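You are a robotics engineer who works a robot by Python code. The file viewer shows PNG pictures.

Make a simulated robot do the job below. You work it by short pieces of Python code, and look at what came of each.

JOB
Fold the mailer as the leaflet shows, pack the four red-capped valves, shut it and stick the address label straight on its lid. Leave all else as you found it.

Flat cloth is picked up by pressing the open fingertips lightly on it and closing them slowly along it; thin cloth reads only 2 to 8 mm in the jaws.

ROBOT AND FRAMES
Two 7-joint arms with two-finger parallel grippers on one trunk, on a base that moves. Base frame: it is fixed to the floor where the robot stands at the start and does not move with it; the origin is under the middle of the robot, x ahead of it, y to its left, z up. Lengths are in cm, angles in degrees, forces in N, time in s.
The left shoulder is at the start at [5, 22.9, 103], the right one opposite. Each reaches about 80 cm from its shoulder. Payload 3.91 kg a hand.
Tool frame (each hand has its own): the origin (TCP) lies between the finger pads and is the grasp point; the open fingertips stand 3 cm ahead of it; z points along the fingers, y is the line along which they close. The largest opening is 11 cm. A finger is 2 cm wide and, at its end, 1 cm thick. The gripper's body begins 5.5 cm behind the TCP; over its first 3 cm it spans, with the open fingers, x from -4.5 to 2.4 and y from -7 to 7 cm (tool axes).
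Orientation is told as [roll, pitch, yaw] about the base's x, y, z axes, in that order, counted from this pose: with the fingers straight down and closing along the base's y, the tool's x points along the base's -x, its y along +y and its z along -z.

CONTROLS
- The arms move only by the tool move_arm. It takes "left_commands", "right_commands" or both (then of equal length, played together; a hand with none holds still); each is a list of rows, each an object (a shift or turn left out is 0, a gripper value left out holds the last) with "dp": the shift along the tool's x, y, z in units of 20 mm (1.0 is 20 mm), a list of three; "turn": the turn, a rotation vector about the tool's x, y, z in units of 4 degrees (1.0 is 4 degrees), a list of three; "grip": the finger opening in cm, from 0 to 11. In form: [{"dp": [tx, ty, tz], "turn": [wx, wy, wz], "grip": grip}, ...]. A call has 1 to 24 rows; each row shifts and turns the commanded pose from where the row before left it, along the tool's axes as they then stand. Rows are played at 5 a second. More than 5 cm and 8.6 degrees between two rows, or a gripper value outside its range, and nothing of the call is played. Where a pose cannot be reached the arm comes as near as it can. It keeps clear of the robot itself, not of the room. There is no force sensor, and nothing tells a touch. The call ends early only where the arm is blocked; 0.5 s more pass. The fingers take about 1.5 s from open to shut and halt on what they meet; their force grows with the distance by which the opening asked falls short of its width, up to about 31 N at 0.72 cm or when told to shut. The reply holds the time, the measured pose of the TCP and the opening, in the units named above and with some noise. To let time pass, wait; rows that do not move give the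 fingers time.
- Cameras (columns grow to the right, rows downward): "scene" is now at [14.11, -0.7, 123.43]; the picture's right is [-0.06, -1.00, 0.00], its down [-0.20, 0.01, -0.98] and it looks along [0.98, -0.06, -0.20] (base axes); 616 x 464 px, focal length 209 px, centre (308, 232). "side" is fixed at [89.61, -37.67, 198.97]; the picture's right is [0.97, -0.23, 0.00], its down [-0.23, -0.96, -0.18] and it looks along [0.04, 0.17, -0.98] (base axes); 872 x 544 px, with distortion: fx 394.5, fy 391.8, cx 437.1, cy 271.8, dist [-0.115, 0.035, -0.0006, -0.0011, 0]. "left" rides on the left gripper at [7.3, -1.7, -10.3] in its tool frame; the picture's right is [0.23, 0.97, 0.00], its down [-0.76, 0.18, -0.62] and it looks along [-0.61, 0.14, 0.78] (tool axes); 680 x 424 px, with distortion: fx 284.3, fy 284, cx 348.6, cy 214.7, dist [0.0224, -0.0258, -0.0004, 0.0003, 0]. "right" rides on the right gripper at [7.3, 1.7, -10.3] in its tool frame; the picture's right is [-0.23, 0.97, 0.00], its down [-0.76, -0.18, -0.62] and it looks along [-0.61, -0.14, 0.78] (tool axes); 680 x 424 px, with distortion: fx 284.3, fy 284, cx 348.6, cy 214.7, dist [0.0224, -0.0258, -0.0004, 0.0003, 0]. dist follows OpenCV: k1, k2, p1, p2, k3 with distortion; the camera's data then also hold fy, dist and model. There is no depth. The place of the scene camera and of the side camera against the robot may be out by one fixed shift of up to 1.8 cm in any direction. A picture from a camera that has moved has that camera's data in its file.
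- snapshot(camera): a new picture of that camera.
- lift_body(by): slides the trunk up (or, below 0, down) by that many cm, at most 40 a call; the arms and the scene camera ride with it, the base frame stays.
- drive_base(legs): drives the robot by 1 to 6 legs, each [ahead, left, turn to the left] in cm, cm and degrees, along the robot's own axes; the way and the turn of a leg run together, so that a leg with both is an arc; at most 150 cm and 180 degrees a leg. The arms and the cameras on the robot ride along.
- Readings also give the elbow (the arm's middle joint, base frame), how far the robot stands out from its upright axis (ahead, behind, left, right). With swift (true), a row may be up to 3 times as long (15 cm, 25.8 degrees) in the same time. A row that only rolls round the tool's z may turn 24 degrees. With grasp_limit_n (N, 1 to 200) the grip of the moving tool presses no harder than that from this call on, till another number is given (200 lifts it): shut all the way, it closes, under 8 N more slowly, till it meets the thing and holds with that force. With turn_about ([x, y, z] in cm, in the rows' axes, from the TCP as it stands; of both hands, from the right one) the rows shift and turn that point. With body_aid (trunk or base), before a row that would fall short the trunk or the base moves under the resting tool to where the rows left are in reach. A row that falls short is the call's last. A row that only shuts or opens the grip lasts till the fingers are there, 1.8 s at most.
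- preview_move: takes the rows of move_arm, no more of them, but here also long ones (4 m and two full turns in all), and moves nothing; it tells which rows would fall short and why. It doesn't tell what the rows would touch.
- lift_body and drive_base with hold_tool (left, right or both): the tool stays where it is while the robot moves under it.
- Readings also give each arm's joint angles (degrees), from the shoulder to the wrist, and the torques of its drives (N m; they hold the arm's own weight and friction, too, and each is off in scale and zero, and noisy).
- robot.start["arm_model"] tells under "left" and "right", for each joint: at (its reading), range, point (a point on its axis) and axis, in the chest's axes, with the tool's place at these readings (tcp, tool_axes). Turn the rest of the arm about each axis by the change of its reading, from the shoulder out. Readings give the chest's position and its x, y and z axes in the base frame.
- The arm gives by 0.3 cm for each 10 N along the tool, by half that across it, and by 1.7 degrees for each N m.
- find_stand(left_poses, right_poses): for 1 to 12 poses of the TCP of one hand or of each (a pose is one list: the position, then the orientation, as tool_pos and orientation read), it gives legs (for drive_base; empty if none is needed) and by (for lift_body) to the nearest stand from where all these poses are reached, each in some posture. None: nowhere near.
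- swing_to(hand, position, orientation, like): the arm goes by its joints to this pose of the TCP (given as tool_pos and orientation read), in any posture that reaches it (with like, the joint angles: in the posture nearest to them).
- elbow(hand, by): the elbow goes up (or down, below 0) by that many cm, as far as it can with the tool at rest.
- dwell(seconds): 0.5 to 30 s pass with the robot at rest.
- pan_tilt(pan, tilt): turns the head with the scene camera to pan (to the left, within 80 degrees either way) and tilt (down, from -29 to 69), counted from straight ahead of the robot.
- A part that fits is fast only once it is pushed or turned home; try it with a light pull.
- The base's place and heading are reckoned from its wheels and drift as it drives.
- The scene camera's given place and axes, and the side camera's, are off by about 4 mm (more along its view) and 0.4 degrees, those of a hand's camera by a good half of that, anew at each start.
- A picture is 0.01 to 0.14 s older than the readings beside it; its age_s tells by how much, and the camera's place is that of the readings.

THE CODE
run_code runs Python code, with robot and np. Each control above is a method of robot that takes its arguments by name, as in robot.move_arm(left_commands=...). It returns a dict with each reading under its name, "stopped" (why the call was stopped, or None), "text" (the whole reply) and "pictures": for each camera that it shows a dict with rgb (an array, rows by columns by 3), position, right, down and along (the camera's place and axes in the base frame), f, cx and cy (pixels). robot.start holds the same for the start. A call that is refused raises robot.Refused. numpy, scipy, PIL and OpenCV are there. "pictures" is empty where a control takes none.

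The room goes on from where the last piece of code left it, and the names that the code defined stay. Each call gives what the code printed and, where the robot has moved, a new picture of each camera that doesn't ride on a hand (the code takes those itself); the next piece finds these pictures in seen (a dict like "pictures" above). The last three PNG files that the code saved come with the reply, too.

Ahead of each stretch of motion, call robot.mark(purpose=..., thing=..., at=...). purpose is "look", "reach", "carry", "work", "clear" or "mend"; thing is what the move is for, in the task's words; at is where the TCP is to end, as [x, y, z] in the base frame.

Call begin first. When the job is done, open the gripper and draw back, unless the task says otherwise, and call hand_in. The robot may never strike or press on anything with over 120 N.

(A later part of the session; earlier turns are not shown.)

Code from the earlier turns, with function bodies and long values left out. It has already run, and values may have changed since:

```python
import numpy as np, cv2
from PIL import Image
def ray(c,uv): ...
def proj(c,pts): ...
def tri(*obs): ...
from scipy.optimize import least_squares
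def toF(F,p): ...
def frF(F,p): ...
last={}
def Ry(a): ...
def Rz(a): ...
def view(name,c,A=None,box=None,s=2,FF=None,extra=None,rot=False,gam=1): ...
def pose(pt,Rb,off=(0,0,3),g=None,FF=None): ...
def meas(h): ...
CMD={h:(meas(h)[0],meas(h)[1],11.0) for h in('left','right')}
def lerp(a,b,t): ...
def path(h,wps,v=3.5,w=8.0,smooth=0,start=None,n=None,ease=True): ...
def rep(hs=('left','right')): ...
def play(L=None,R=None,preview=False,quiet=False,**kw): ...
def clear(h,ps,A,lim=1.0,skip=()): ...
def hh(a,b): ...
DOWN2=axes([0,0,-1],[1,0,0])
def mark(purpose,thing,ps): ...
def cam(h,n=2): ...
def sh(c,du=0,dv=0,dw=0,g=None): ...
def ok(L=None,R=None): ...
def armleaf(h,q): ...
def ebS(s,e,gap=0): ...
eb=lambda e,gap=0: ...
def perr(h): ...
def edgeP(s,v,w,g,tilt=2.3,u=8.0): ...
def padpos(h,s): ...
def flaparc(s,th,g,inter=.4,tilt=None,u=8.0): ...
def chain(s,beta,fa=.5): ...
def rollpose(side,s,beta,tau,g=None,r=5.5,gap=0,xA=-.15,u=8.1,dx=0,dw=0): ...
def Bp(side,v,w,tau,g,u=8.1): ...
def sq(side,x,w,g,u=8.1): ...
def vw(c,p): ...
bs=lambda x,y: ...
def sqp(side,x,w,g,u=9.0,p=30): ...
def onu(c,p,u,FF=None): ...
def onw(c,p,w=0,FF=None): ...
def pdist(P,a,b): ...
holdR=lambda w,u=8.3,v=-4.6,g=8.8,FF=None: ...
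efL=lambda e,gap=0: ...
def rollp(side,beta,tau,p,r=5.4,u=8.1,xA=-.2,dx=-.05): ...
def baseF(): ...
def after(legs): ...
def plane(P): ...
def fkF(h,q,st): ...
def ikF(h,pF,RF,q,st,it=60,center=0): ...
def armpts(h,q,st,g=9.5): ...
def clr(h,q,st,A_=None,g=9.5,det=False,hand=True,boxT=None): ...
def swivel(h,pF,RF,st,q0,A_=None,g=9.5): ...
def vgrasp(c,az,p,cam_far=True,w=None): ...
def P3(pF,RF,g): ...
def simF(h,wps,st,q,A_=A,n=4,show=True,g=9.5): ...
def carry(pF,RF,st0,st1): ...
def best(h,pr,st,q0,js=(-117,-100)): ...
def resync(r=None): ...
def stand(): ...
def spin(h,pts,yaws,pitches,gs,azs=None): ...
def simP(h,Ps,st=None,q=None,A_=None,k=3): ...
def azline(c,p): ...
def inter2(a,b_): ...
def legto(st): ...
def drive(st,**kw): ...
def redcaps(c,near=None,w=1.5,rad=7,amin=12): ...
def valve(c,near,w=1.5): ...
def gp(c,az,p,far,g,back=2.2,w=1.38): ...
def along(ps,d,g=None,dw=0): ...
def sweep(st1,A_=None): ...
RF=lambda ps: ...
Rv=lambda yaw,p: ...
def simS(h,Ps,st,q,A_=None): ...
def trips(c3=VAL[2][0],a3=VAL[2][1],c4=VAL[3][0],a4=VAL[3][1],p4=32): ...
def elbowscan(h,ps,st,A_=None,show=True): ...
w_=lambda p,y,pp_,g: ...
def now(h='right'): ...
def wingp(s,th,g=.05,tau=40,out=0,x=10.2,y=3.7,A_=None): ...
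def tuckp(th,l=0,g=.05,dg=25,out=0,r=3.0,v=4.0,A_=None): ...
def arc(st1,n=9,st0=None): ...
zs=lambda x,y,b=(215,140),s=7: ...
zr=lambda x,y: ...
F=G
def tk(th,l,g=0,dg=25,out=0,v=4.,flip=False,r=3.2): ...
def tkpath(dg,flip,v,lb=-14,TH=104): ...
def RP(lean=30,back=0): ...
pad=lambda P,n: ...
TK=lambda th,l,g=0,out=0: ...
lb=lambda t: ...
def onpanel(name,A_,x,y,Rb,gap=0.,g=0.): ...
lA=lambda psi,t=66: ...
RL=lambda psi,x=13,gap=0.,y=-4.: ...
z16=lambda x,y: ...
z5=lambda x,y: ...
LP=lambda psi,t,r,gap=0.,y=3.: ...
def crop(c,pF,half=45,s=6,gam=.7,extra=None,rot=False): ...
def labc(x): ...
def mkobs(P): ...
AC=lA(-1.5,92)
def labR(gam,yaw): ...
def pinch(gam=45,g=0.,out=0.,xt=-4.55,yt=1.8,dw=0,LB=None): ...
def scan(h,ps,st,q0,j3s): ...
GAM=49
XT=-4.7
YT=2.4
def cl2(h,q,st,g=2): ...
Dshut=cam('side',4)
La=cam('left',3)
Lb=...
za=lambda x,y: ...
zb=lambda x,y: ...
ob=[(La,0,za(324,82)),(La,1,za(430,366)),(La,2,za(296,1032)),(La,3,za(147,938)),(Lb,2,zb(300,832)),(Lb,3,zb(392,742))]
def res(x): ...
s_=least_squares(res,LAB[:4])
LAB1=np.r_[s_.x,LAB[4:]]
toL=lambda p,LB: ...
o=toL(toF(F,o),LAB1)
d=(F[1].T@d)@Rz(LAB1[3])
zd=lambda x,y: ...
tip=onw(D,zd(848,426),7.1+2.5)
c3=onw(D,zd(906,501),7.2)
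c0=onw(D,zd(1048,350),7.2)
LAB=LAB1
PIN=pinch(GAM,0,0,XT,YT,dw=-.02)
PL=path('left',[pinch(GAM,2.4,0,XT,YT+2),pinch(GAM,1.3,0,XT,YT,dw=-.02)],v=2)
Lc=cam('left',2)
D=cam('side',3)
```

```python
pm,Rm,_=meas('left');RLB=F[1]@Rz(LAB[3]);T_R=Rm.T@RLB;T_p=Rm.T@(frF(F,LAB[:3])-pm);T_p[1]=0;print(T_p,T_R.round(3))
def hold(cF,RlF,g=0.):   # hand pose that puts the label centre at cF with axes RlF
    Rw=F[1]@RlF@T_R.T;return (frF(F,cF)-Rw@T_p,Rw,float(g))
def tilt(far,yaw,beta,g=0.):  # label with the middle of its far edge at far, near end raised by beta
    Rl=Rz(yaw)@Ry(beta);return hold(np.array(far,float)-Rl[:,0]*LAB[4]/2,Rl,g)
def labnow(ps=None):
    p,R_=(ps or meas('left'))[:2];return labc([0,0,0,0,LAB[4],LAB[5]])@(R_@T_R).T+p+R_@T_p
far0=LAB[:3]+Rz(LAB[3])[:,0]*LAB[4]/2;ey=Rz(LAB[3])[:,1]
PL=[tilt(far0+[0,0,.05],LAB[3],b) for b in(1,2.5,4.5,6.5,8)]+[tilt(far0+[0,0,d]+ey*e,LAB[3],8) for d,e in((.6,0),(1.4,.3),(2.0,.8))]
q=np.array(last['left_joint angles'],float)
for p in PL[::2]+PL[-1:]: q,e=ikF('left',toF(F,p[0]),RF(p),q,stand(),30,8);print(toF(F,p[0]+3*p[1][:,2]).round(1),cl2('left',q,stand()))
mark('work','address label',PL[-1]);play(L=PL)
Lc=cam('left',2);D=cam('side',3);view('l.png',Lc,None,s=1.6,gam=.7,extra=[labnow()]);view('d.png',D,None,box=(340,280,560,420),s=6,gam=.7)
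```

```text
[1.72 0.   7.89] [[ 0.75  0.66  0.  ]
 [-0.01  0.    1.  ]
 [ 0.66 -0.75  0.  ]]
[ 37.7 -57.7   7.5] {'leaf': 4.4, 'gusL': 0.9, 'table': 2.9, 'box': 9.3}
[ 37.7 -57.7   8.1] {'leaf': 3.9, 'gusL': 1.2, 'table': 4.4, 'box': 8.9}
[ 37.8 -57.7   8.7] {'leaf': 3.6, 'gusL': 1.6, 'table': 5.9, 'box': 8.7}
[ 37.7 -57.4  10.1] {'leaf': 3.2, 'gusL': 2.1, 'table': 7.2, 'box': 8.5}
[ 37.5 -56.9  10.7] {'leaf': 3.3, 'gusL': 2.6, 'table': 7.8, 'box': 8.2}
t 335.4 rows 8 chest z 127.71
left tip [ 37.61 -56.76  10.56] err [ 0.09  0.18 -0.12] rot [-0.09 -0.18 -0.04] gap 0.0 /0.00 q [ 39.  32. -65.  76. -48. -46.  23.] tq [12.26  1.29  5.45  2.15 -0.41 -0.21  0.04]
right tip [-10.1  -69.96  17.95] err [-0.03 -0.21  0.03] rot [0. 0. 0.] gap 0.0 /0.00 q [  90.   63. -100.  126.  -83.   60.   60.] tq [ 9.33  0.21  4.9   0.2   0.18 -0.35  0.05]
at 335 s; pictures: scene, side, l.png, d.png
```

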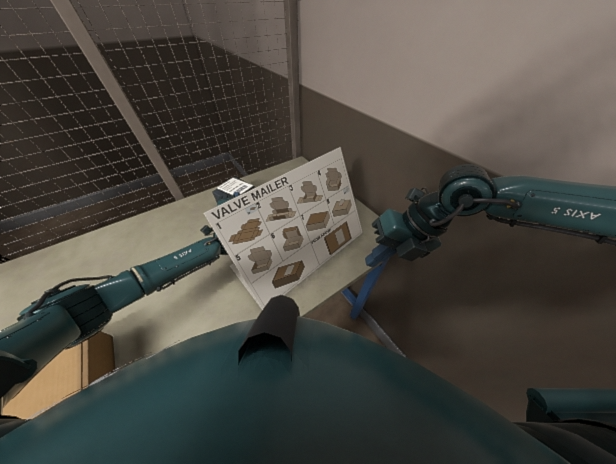

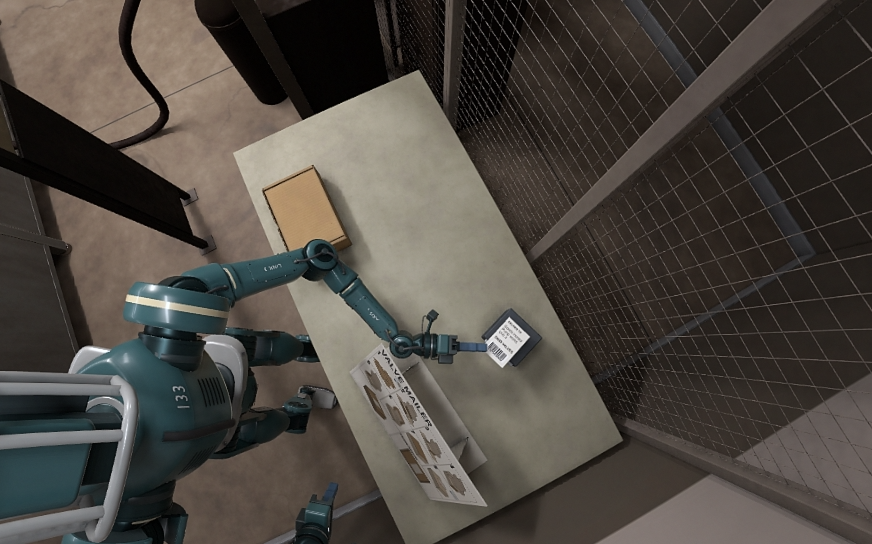

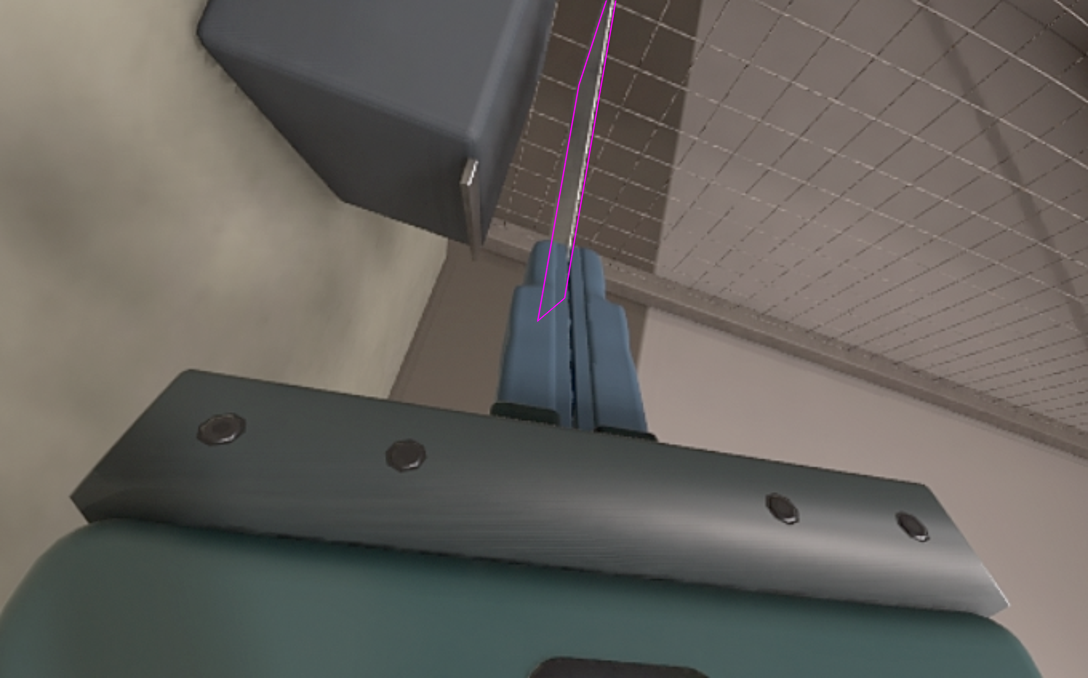

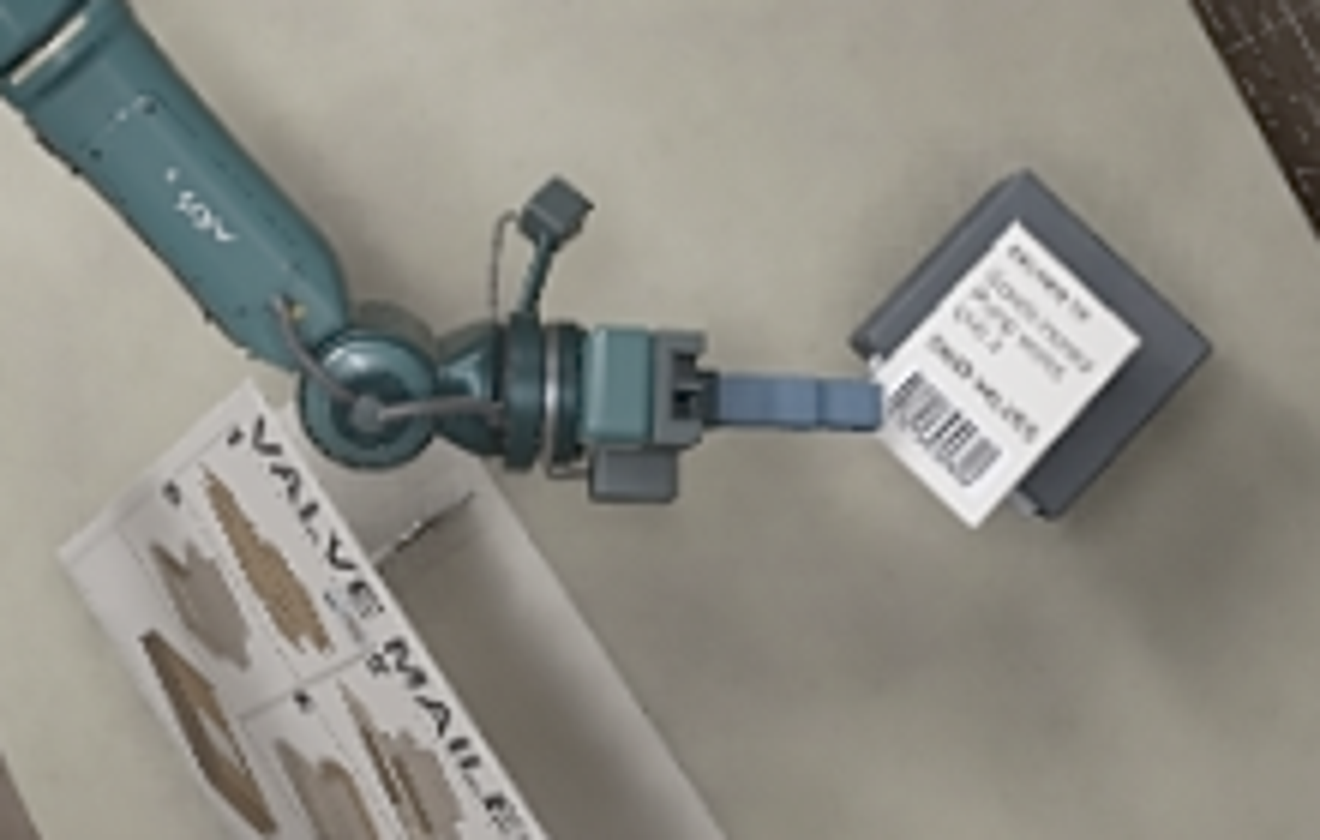

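```python
st0=stand();st1=(-39.5,-9,-5,st0[3])
FAR=np.array([13.7,-1.9,7.98]);PLACE=tilt(FAR,0,7.5)
print('place tip',toF(F,PLACE[0]+3*PLACE[1][:,2]),clear('left',PLACE,AC,2.))
for q in scan('left',PLACE,st1,[25,45,-50,115,-50,-30,20],(-80,-60,-40)): print('  ',q.round().astype(int),fkF('left',q,st1)[2][3].round())
CAR=tilt((36,-39,17),12,7.5);print(toF(F,CAR[0]+3*CAR[1][:,2]))
PL=path('left',[tilt(far0+[0,0,3.5]+ey*8,LAB[3],8),CAR],smooth=1,v=3)
q=np.array(last['left_joint angles'],float)
for p in PL: q,e=ikF('left',toF(F,p[0]),RF(p),q,st0,30,8);print(q.round(),cl2('left',q,st0))
qR=np.array(last['right_joint angles'])
for st in arc(st1): print(np.round(st[:3]),cl2('left',q,st),clr('right',qR,st),fkF('left',q,st)[0].round())
ok(PL)
```

```text
place tip [3.55 0.63 9.29] {'tip+:lid': 1.66, 'fing+:lid': 1.96, 'tip-:front': 1.4, 'tip-:lid': 0.67, 'tip-:tuck': 1.28, 'fing-:front': 0.56, 'fing-:lid': 0.47, 'fing-:tuck': 0.75, 'body:front': 0.16, 'body:lid': 0.83, 'body:tuck': 0.83, 'cam:front': 1.63, 'cam:efL': 1.63, 'cam:sL': 1.43, 'cam:aL': 1.5}
   [  26   62  -80  110 -106  -30   69] [-23.  39.  28.]
   [  11   59  -60  110 -119  -22   76] [-26.  39.  25.]
   [  -4   52  -40  110 -151  -14  102] [-31.  37.  22.]
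[ 25.54 -38.63  18.31]
[ 37.  35. -63.  80. -47. -46.  22.] {'leaf': 3.0, 'gusL': 3.8, 'table': 8.1, 'box': 8.3}
[ 34.  40. -62.  86. -47. -47.  21.] {'leaf': 2.4, 'gusL': 5.9, 'table': 8.7, 'box': 7.9}
[ 31.  45. -61.  93. -46. -48.  21.] {'leaf': 2.6, 'gusL': 7.3, 'table': 9.4, 'box': 8.4}
[ 28.  50. -60.  99. -46. -49.  21.] {'leaf': 3.6, 'gusL': 8.6, 'table': 10.3, 'box': 9.3}
[ 25.  54. -59. 105. -47. -49.  22.] {'leaf': 5.3, 'gusL': 10.2, 'table': 11.2, 'box': 9.9}
[ 21.  60. -58. 110. -47. -50.  23.] {'leaf': 6.1, 'gusL': 11.6, 'table': 12.2, 'box': 10.5}
[ 18.  65. -56. 116. -49. -50.  26.] {'leaf': 6.4, 'gusL': 13.3, 'table': 13.3, 'box': 11.3}
[ 15.  71. -56. 120. -51. -51.  29.] {'leaf': 7.2, 'gusL': 15.3, 'table': 14.3, 'box': 12.0}
[ 12.  75. -55. 123. -53. -51.  33.] {'leaf': 8.1, 'gusL': 16.7, 'table': 15.0, 'box': 11.8}
[ 11.  77. -55. 125. -54. -52.  34.] {'leaf': 8.7, 'gusL': 17.5, 'table': 15.3, 'box': 11.3}
[-31. -38. -35.] {'leaf': 8.7, 'gusL': 17.5, 'table': 15.3, 'box': 11.3} (4.9, 'wall') [ 23. -37.  19.]
[-31. -34. -31.] {'leaf': 15.4, 'gusL': 24.1, 'table': 15.3, 'box': 7.1} (8.1, 'wall') [ 23. -29.  19.]
[-32. -30. -27.] {'leaf': 22.2, 'gusL': 30.6, 'table': 15.3, 'box': 6.4} (11.5, 'wall') [ 22. -22.  19.]
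[-33. -27. -24.] {'leaf': 28.9, 'gusL': 37.4, 'table': 15.3, 'box': 5.1} (14.7, 'leaf') [ 21. -15.  19.]
[-33. -23. -20.] {'leaf': 35.6, 'gusL': 44.2, 'table': 15.3, 'box': 5.1} (13.9, 'leaf') [19. -8. 19.]
[-35. -19. -16.] {'leaf': 42.2, 'gusL': 50.9, 'table': 15.3, 'box': 5.1} (13.6, 'leaf') [17. -1. 19.]
[-36. -16. -12.] {'leaf': 48.7, 'gusL': 57.4, 'table': 15.3, 'box': 5.1} (12.3, 'leaf') [14.  6. 19.]
[-38. -12.  -9.] {'leaf': 55.2, 'gusL': 63.9, 'table': 15.3, 'box': 5.3} (12.0, 'leaf') [11. 13. 19.]
[-40.  -9.  -5.] {'leaf': 61.6, 'gusL': 70.3, 'table': 15.4, 'box': 7.3} (14.6, 'leaf') [ 7. 19. 19.]
every row is in reach
at 335 s; pictures: scene, side
```

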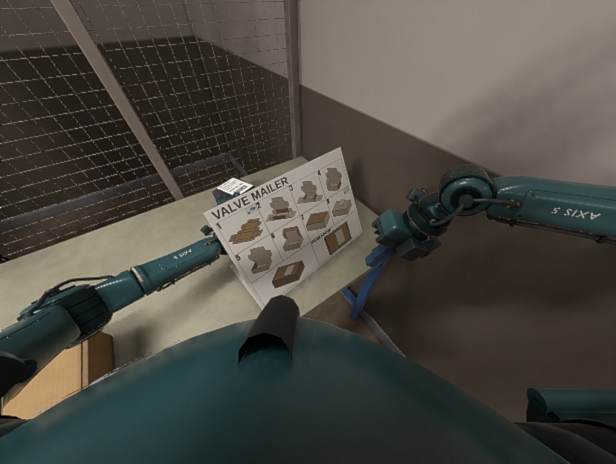

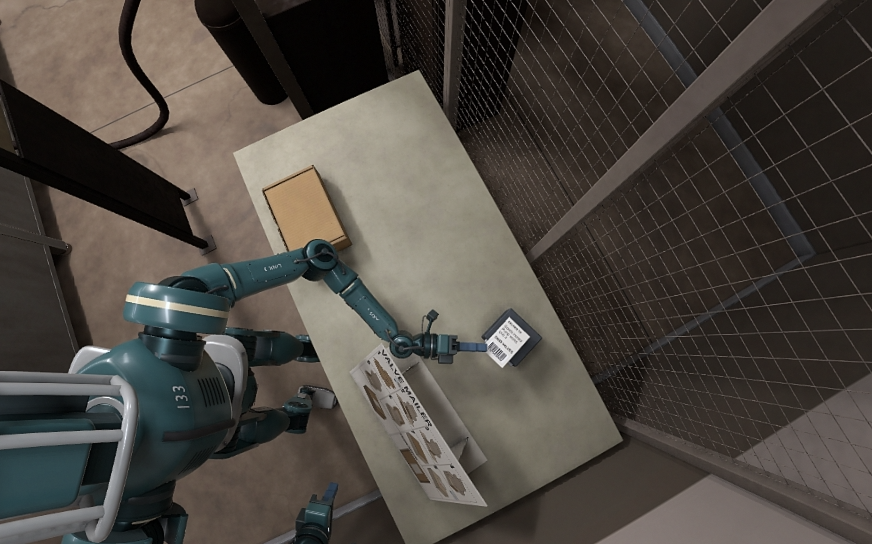

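```python
st1=(-38.5,-6,-5,st0[3])
for q in scan('left',PLACE,st1,[25,45,-50,115,-50,-30,20],(-80,-60,-40)): print('  ',q.round().astype(int),fkF('left',q,st1)[2][3].round())
CAR=tilt((36,-40,16.5),8,7.5)
PL=path('left',[tilt(far0+[-1.5,9,3.2],LAB[3]-2,8),CAR],smooth=1,v=3)
q=np.array(last['left_joint angles'],float);w0=99
for p in PL: q,e=ikF('left',toF(F,p[0]),RF(p),q,st0,30,8);w0=min(w0,min(cl2('left',q,st0).values()))
print(w0)
if w0>2.5 and ok(PL):
    mark('carry','address label',PLACE);play(L=PL)
    qL=np.array(last['left_joint angles']);cl=[(min(cl2('left',qL,st).values()),clr('right',qR,st)[0]) for st in arc(st1)];print(cl)
    if np.min(cl)>3:
        drive(st1);rep()
        L=cam('left');S=cam('scene',4);D=cam('side',3);R=cam('right')
        view('l.png',L,AC,s=1.6,gam=.7,extra=[labnow()]);view('s.png',S,AC,box=(170,150,400,300),s=5,extra=[labnow()]);view('r.png',R,AC,s=1.6)
```

```text
[ 25  58 -80 111 -98 -29  58] [-22.  41.  26.]
   [  10   55  -60  111 -110  -20   64] [-26.  40.  24.]
   [  -5   47  -40  111 -147  -10   93] [-30.  38.  20.]
3.4
every row is in reach
t 337.9 rows 10 chest z 127.74
left tip [ 25.46 -38.64  17.72] err [-0.13  0.27 -0.09] rot [-0.04  0.07 -0.05] gap 0.0 /0.00 q [ 19.  79. -64. 123. -59. -49.  40.] tq [ 5.72  6.55  5.31  1.79 -0.35 -0.32  0.04]
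right tip [-10.1  -69.96  17.94] err [-0.03 -0.21  0.02] rot [0. 0. 0.] gap 0.0 /0.00 q [  90.   63. -100.  126.  -83.   60.   60.] tq [ 9.65  0.09  4.88  0.28  0.18 -0.37  0.04]
[(9.0, 4.9), (6.8, 8.4), (5.5, 12.2), (4.6, 14.1), (4.6, 13.5), (4.6, 12.7), (4.6, 11.3), (5.3, 12.1), (9.3, 15.7)]
leg [-17.9  27.9  29.8] now [-39.3  -5.4  -5.3  42.5] t 341.0
left tip [10.93 21.21 17.67] err [0. 0. 0.] rot [0. 0. 0.] gap 0.0 /0.00 q [ 19.  78. -64. 123. -59. -49.  40.] tq [ 5.96  6.79  4.84  2.08 -0.21 -0.4  -0.06]
right tip [ -4.79 -23.37  17.93] err [0. 0. 0.] rot [0. 0. 0.] gap 0.0 /0.00 q [  90.   63. -100.  126.  -83.   60.   60.] tq [ 8.97  0.61  4.95  0.2   0.27 -0.43 -0.02]
at 341 s; pictures: scene, side, l.png, s.png, r.png
```

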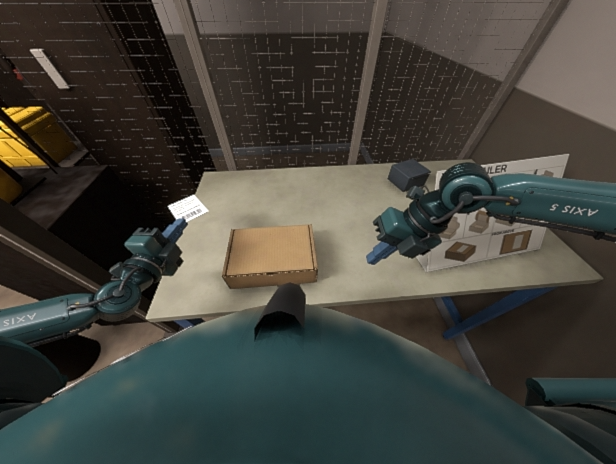

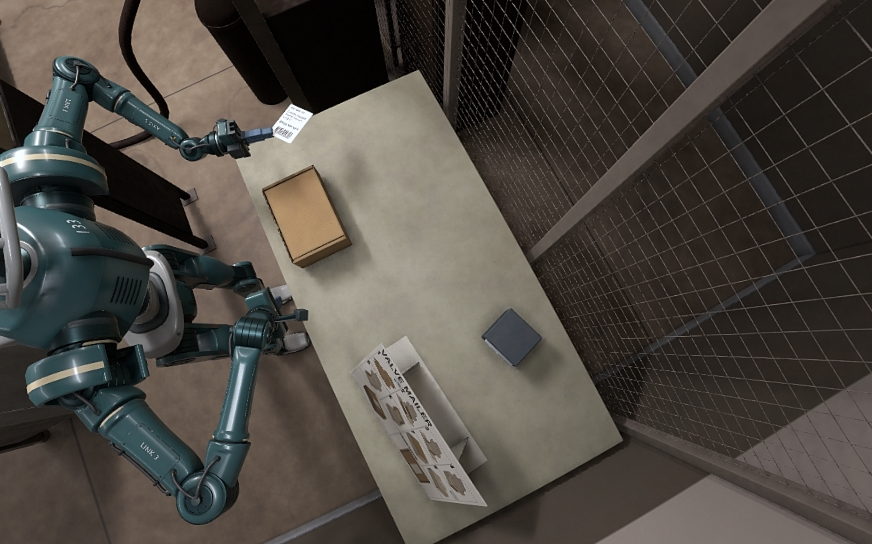

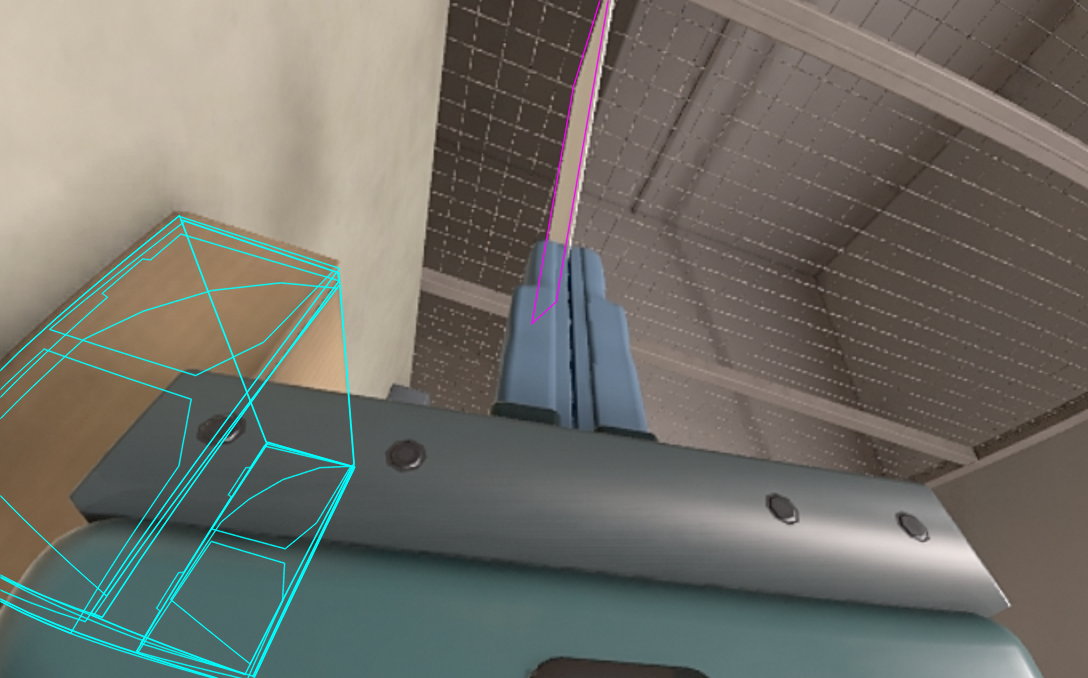

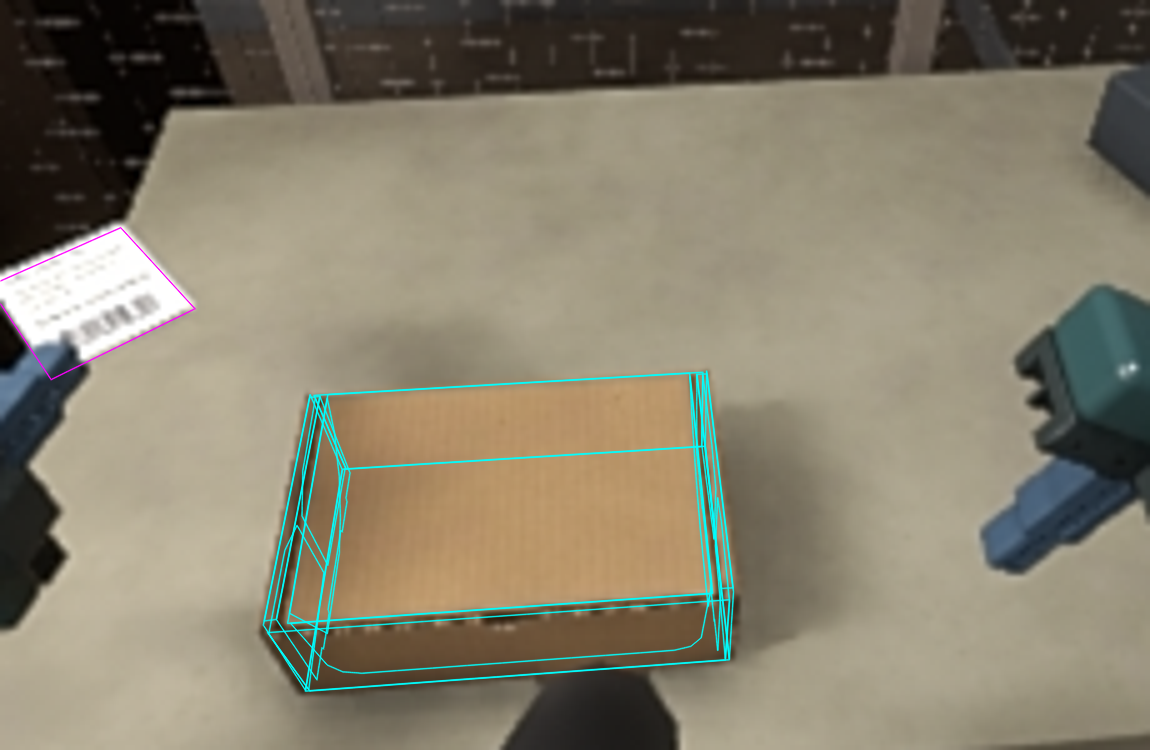

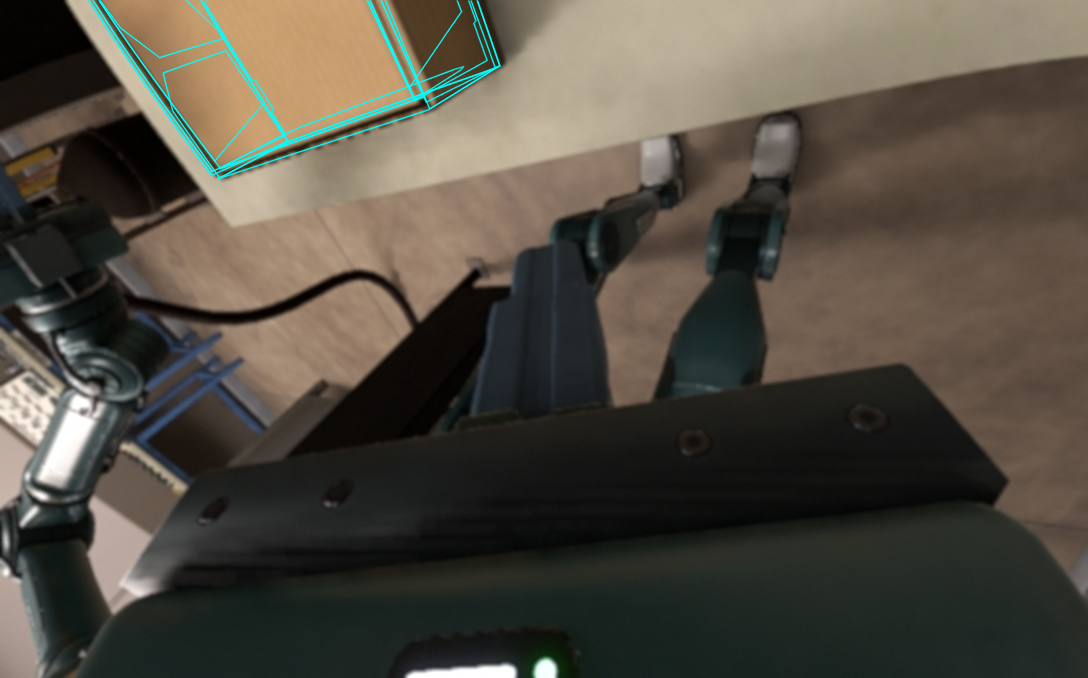

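```python
D=cam('side',6)
a=view(None,Dshut,None,box=(250,155,365,275),s=7,gam=.7);b=view(None,D,None,box=(250,155,365,275),s=7,gam=.7);Image.fromarray(np.concatenate([a,b],1)).save('d.png')
view('r.png',R,None,box=(40,0,330,130),s=5,gam=.7);view('s.png',S,None,box=(210,210,335,300),s=9,gam=.8)
```

```text
at 341 s; pictures: d.png, r.png, s.png
```

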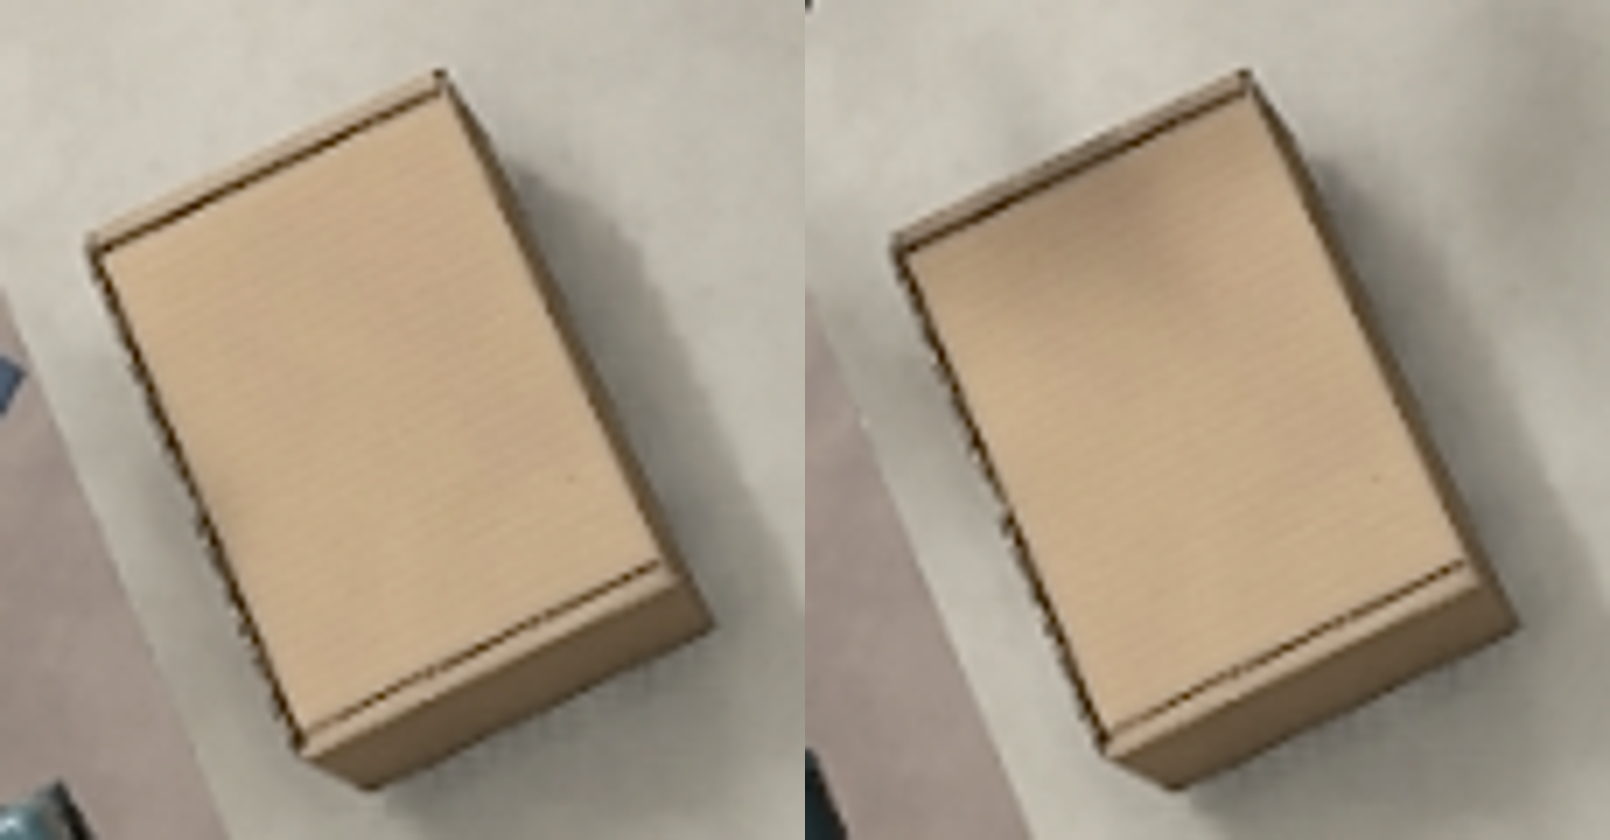

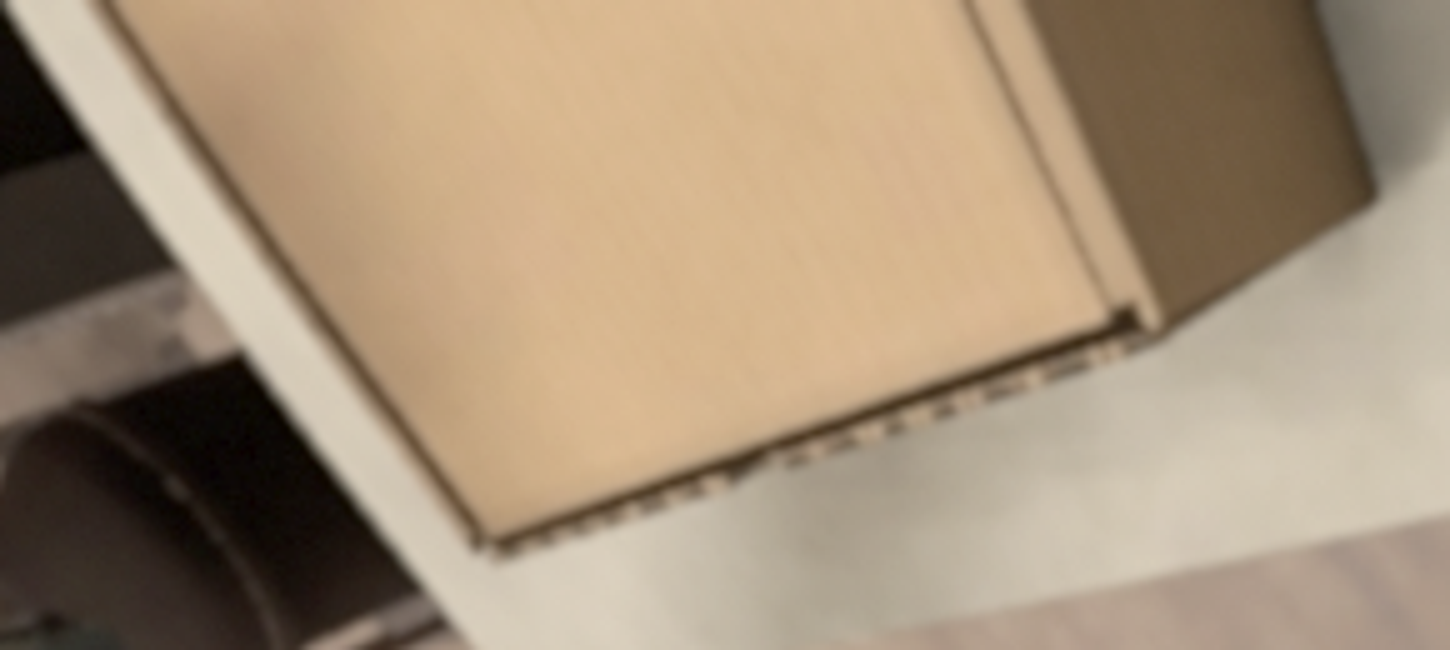

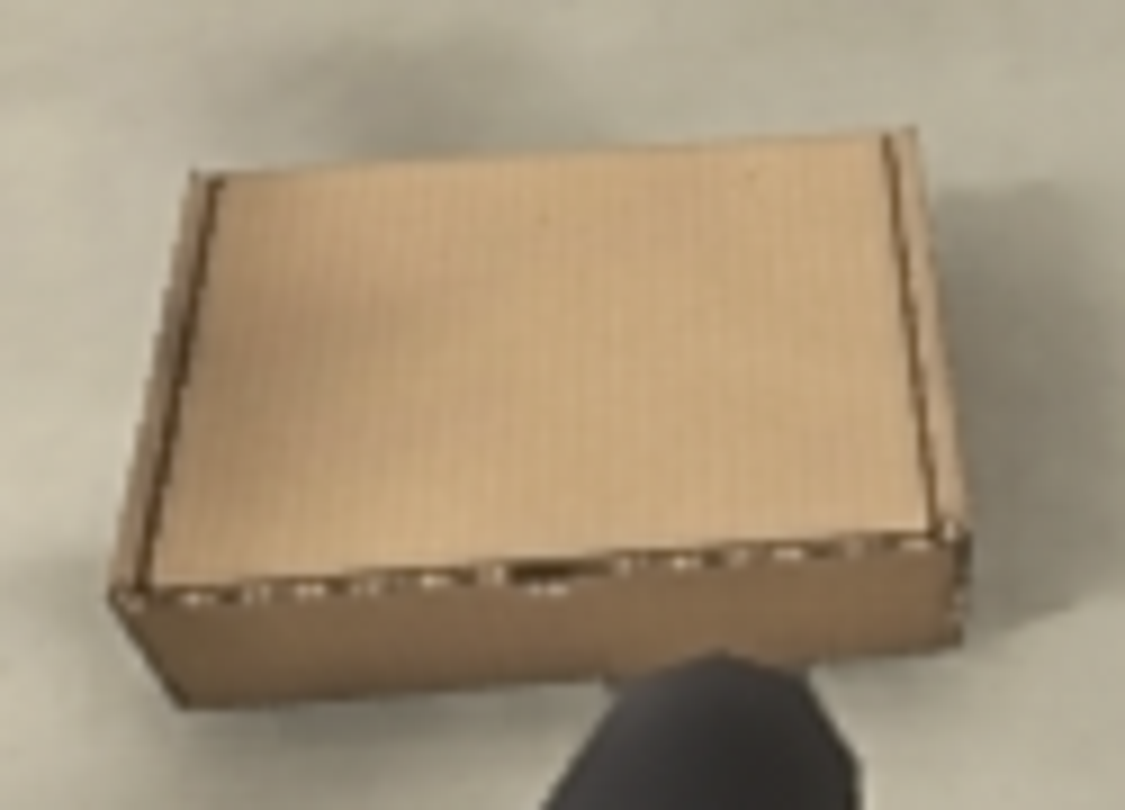

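```python
HOV=tilt(FAR+[-.8,0,2.5],0,7.5)
mid=sh(lerp(CMD['left'],HOV,.6),du=-2.5,dw=1.2)
PL=path('left',[mid,HOV],smooth=1,v=3.2,w=6)
print([clear('left',p,AC,1.5) for p in PL]);simP('left',PL,A_=AC)
if ok(PL+[PLACE]):
    mark('carry','address label',PLACE);play(L=PL)
    L=cam('left',2);S=cam('scene',5);D=cam('side',6);R=cam('right')
    view('l.png',L,AC,s=1.6,gam=.7,extra=[labnow()]);view('s.png',S,None,box=(210,210,335,300),s=9,extra=[labnow()]);view('d.png',D,None,box=(250,155,365,275),s=9)
```

```text
[{}, {}, {}, {}, {}, {}, {}, {'body:front': 1.46}, {'body:front': 1.28}]
  l 2 [ 4.3 15.7 16.7] [ 15.  74. -65. 125. -69. -43.  40.] e0.0 (7.4, 'lid') [-26.  46.  33.]
  l 5 [ 1.1  8.2 14.5] [ 14.  67. -66. 123. -81. -32.  42.] e0.0 (4.3, 'lid') [-26.  44.  29.]
  l 8 [ 0.8  2.9 12. ] [ 18.  58. -68. 116. -94. -23.  51.] e0.0 (2.3, 'lid') [-24.  42.  26.]
every row is in reach
t 343.8 rows 9 chest z 127.79
left tip [ 2.85  0.6  11.96] err [ 0.09 -0.04  0.17] rot [0.04 0.   0.15] gap 0.0 /0.00 q [ 21.  60. -73. 117. -92. -25.  51.] tq [ 6.28  4.    4.75  3.4   0.06 -0.46 -0.05]
right tip [ -4.83 -23.31  17.94] err [-0.03  0.06  0.01] rot [-0.08  0.21  0.1 ] gap 0.0 /0.00 q [  90.   63. -100.  126.  -83.   60.   60.] tq [ 9.2   0.4   4.94  0.16  0.19 -0.36  0.03]
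at 344 s; pictures: scene, side, l.png, s.png, d.png
```

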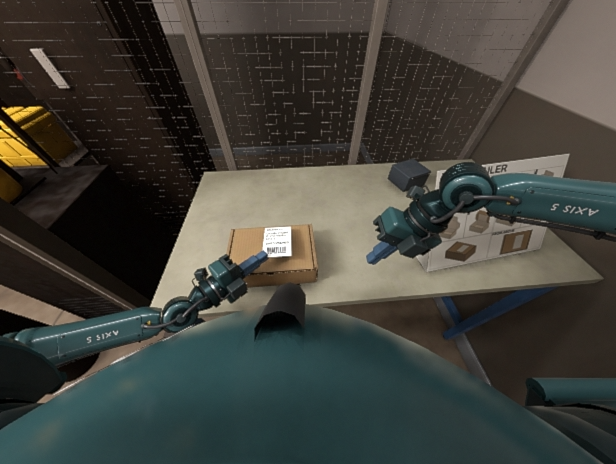

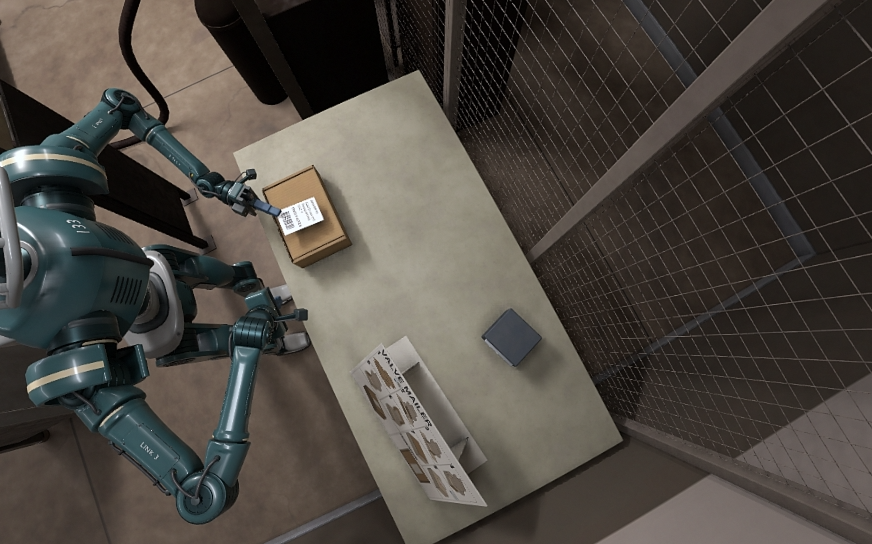

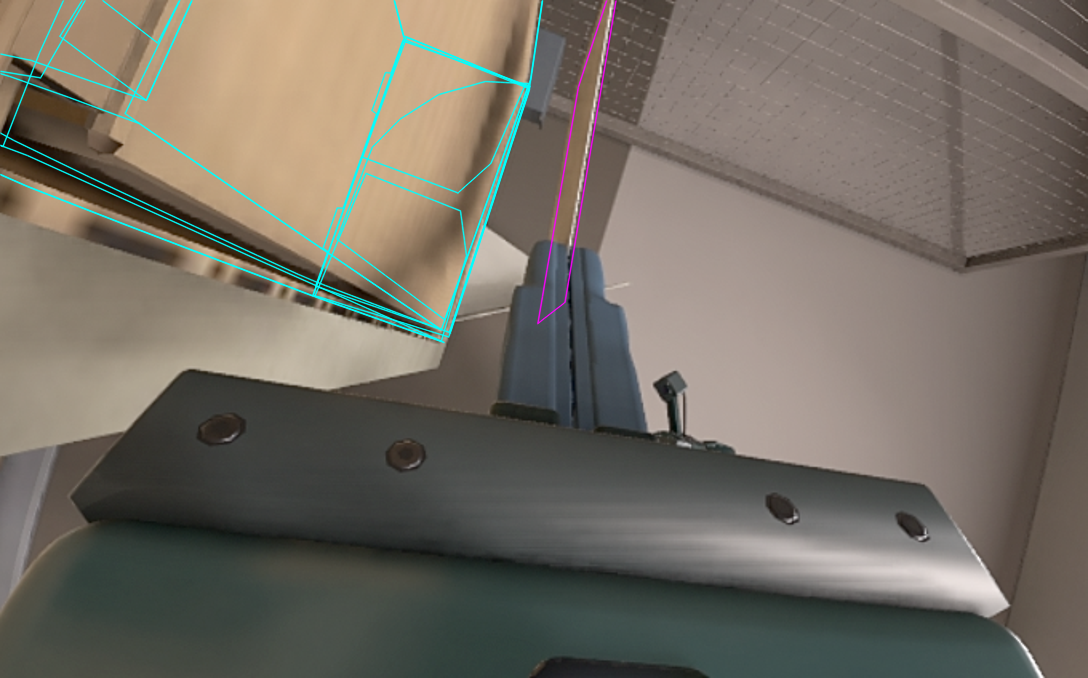

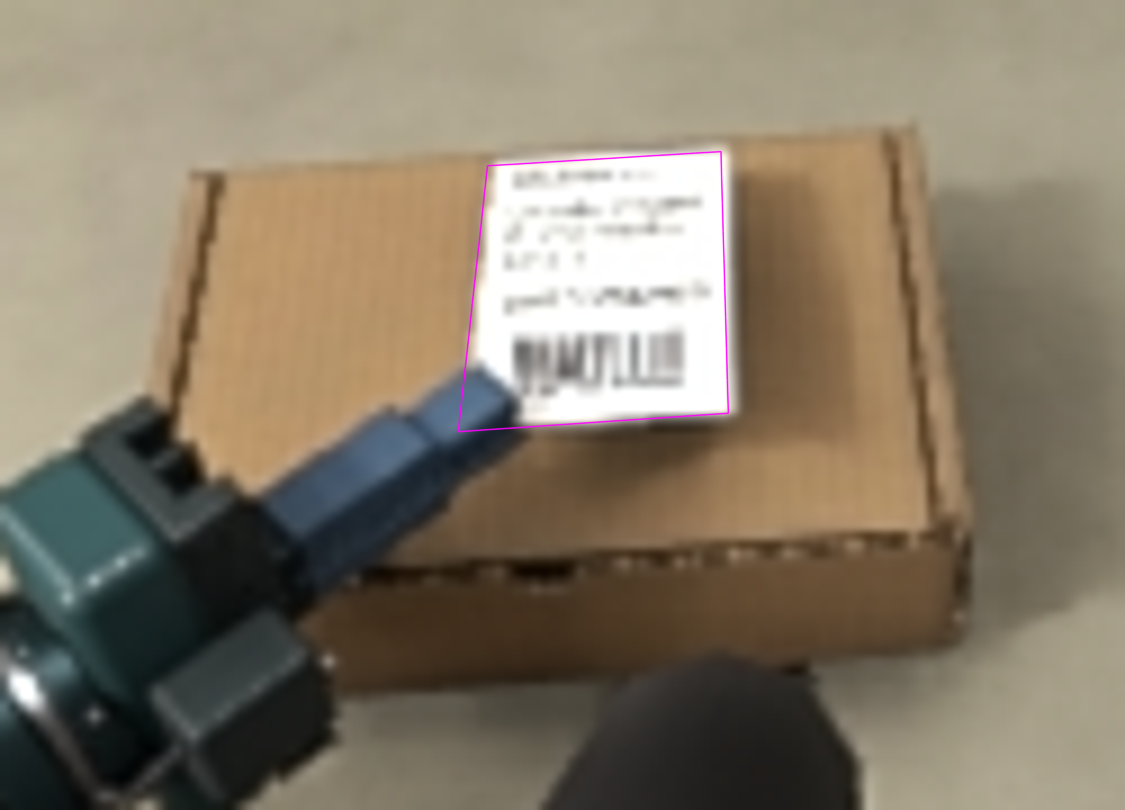

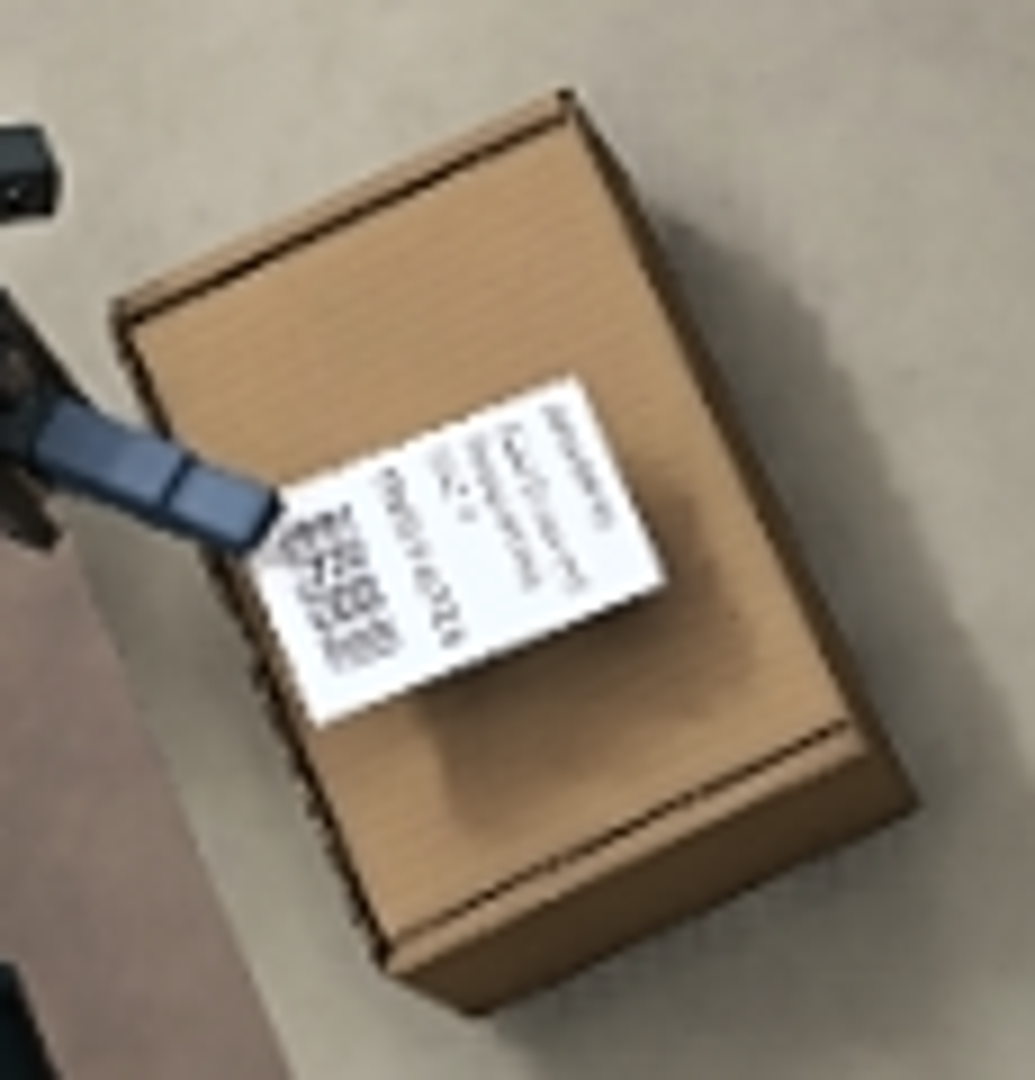

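```python
zd=lambda x,y:zs(x,y,(250,155),9);zc=lambda x,y:zs(x,y,(210,210),9)
Lw=toF(F,labnow());print(Lw.round(2))
ang=lambda a,b:round(float(np.degrees(np.arctan2((b-a)[1],(b-a)[0]))),2)
for nm,c,z,lid,lab in(('side',D,zd,[(570,117),(848,722),(394,942),(130,328)],[(572,374),(669,581),(317,728)]),('scene',S,zc,[(218,179),(887,134),(933,531),(147,590)],[(495,160),(729,148),(738,413)])):
    Pl=np.array([onw(c,z(*p),w) for p,w in zip(lid,(8.0,8.0,7.7,7.7))]);Pb=np.array([onw(c,z(*p),w) for p,w in zip(lab,Lw[:3,2])])
    print(nm,'lid',Pl[:,:2].round(2).tolist(),'yaw',ang(Pl[3],Pl[0]),ang(Pl[2],Pl[1]),ang(Pl[1],Pl[0])-90,ang(Pl[2],Pl[3])-90,'centre',Pl.mean(0).round(2))
    print('   label',Pb[:,:2].round(2).tolist(),'yaw',ang(Pb[2],Pb[1]),ang(Pb[1],Pb[0])-90,'centre',((Pb[0]+Pb[2])/2).round(2))
for px in[(100,215),(200,255),(300,297)]: print('front wall top (mid)',onw(L,z16(*px),7.72).round(2))
for px in[(122,147),(250,225),(400,308)]: print('lid front edge',onw(L,z16(*px),7.65).round(2))
```

```text
[[12.99  1.92 10.65]
 [13.01 -5.73 10.64]
 [ 1.68 -5.76 12.14]
 [ 1.66  1.89 12.14]]
side lid [[15.96, 11.79], [16.32, -11.4], [0.52, -11.61], [-0.02, 11.61]] yaw 0.67 0.78 0.9000000000000057 1.3299999999999983 centre [8.19 0.1  7.85]
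   label [[13.08, 2.01], [13.3, -5.72], [1.91, -5.91]] yaw 0.98 1.6500000000000057 centre [ 7.5  -1.95 11.39]
scene lid [[15.46, 11.67], [15.71, -11.47], [-0.07, -11.57], [-0.19, 11.54]] yaw 0.49 0.36 0.6299999999999955 0.29999999999999716 centre [7.73 0.04 7.85]
   label [[13.21, 1.67], [13.13, -6.01], [1.65, -6.05]] yaw 0.18 -0.5699999999999932 centre [ 7.43 -2.19 11.39]
front wall top (mid) [-0.5  11.57  7.72]
front wall top (mid) [-0.52 10.41  7.72]
front wall top (mid) [-0.58  8.06  7.72]
lid front edge [ 0.01 11.52  7.65]
lid front edge [-0.02  9.7   7.65]
lid front edge [0.06 1.32 7.65]
at 344 s; pictures: none, as the robot has not moved
```

```python
FAR=np.array([13.3,-1.75,7.98]);PLACE=tilt(FAR,0.1,7.5)
cor=toF(F,np.array([[2.4,y,-5.5] for y in np.linspace(-5.7,0,58)])@PLACE[1].T+PLACE[0]);print('body corner u at wall top',cor[cor[:,2]<7.75][:,0].max().round(2),clear('left',PLACE,AC,1.2))
RD=Ry(-20)@DOWN2;print(RD.round(2))
def PRS(u,w,v=-1.8,g=3.2): return pose(np.array([u,v,w]),RD,(-.9,0,3),g)
UP=PRS(12.7,9.2)
PR=path('right',[sh(lerp(CMD['right'],UP,.6),dw=4),PRS(12.7,12),UP],smooth=1,v=3.5)
PL=path('left',[tilt(FAR+[0,0,.7],.1,7.5),PLACE],v=.6)
n=max(len(PL),len(PR));print(len(PL),len(PR),min(hh(a,b) for a,b in zip(pad(PL,n),pad(PR,n))));simP('right',PR,A_=AC)
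if ok(PL,PR):
    mark('carry','address label',PLACE);play(PL,PR);now('right')
    L=cam('left',2);R=cam('right',2);S=cam('scene',3)
    view('l.png',L,None,s=1.6,gam=.7);view('r.png',R,AC,s=1.6,extra=[labnow()]);view('s.png',S,None,box=(210,190,335,300),s=8)
```

```text
body corner u at wall top -0.92 {'tip-:front': 1.13, 'tip-:lid': 0.68, 'fing-:front': 0.5, 'fing-:lid': 0.49, 'fing-:tuck': 0.7, 'body:front': 0.58}
[[ 0.94  0.    0.34]
 [ 0.   -1.    0.  ]
 [ 0.34  0.   -0.94]]
6 11 6.3
  r 2 [  0.2 -17.9  20.2] [ 85.  44. -92. 117. -97.  67.  72.] e0.0 (11.2, 'lid') [-15. -51.  40.]
  r 5 [  6.2 -10.1  18.9] [  87.   22.  -96.  101. -105.   72.   78.] e0.0 (8.3, 'lid') [ -8. -41.  41.]
  r 8 [11.8 -2.7 15.2] [  85.    1. -101.   77. -111.   71.   76.] e0.0 (4.3, 'lid') [ -6. -30.  40.]
  r 10 [12.5 -1.8 12.3] [  82.   -2. -103.   71. -114.   70.   75.] e0.0 (1.4, 'lid') [ -6. -28.  38.]
every row is in reach
t 346.7 rows 11 chest z 127.44
left tip [3.27 0.7  9.49] err [ 0.12 -0.07  0.19] rot [-0.11 -0.13  0.07] gap 0.0 /0.00 q [ 21.  58. -75. 112. -99. -27.  57.] tq [ 6.48  4.61  4.91  3.67  0.02 -0.55  0.06]
right tip [13.41 -1.64  9.42] err [-0.14  0.16 -0.08] rot [ 0.   -0.   -0.09] gap 3.18 /3.20 q [  86.   -4. -108.   72. -109.   67.   78.] tq [14.29 -0.09  4.8  -1.06 -0.34 -0.15  0.01]
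elbow [ -5.26 -27.78  39.41] {'lid': 0.2, 'tuck': -2.2, 'wL': 6.4, 'wR': 3.5}
at 347 s; pictures: scene, side, l.png, r.png, s.png
```

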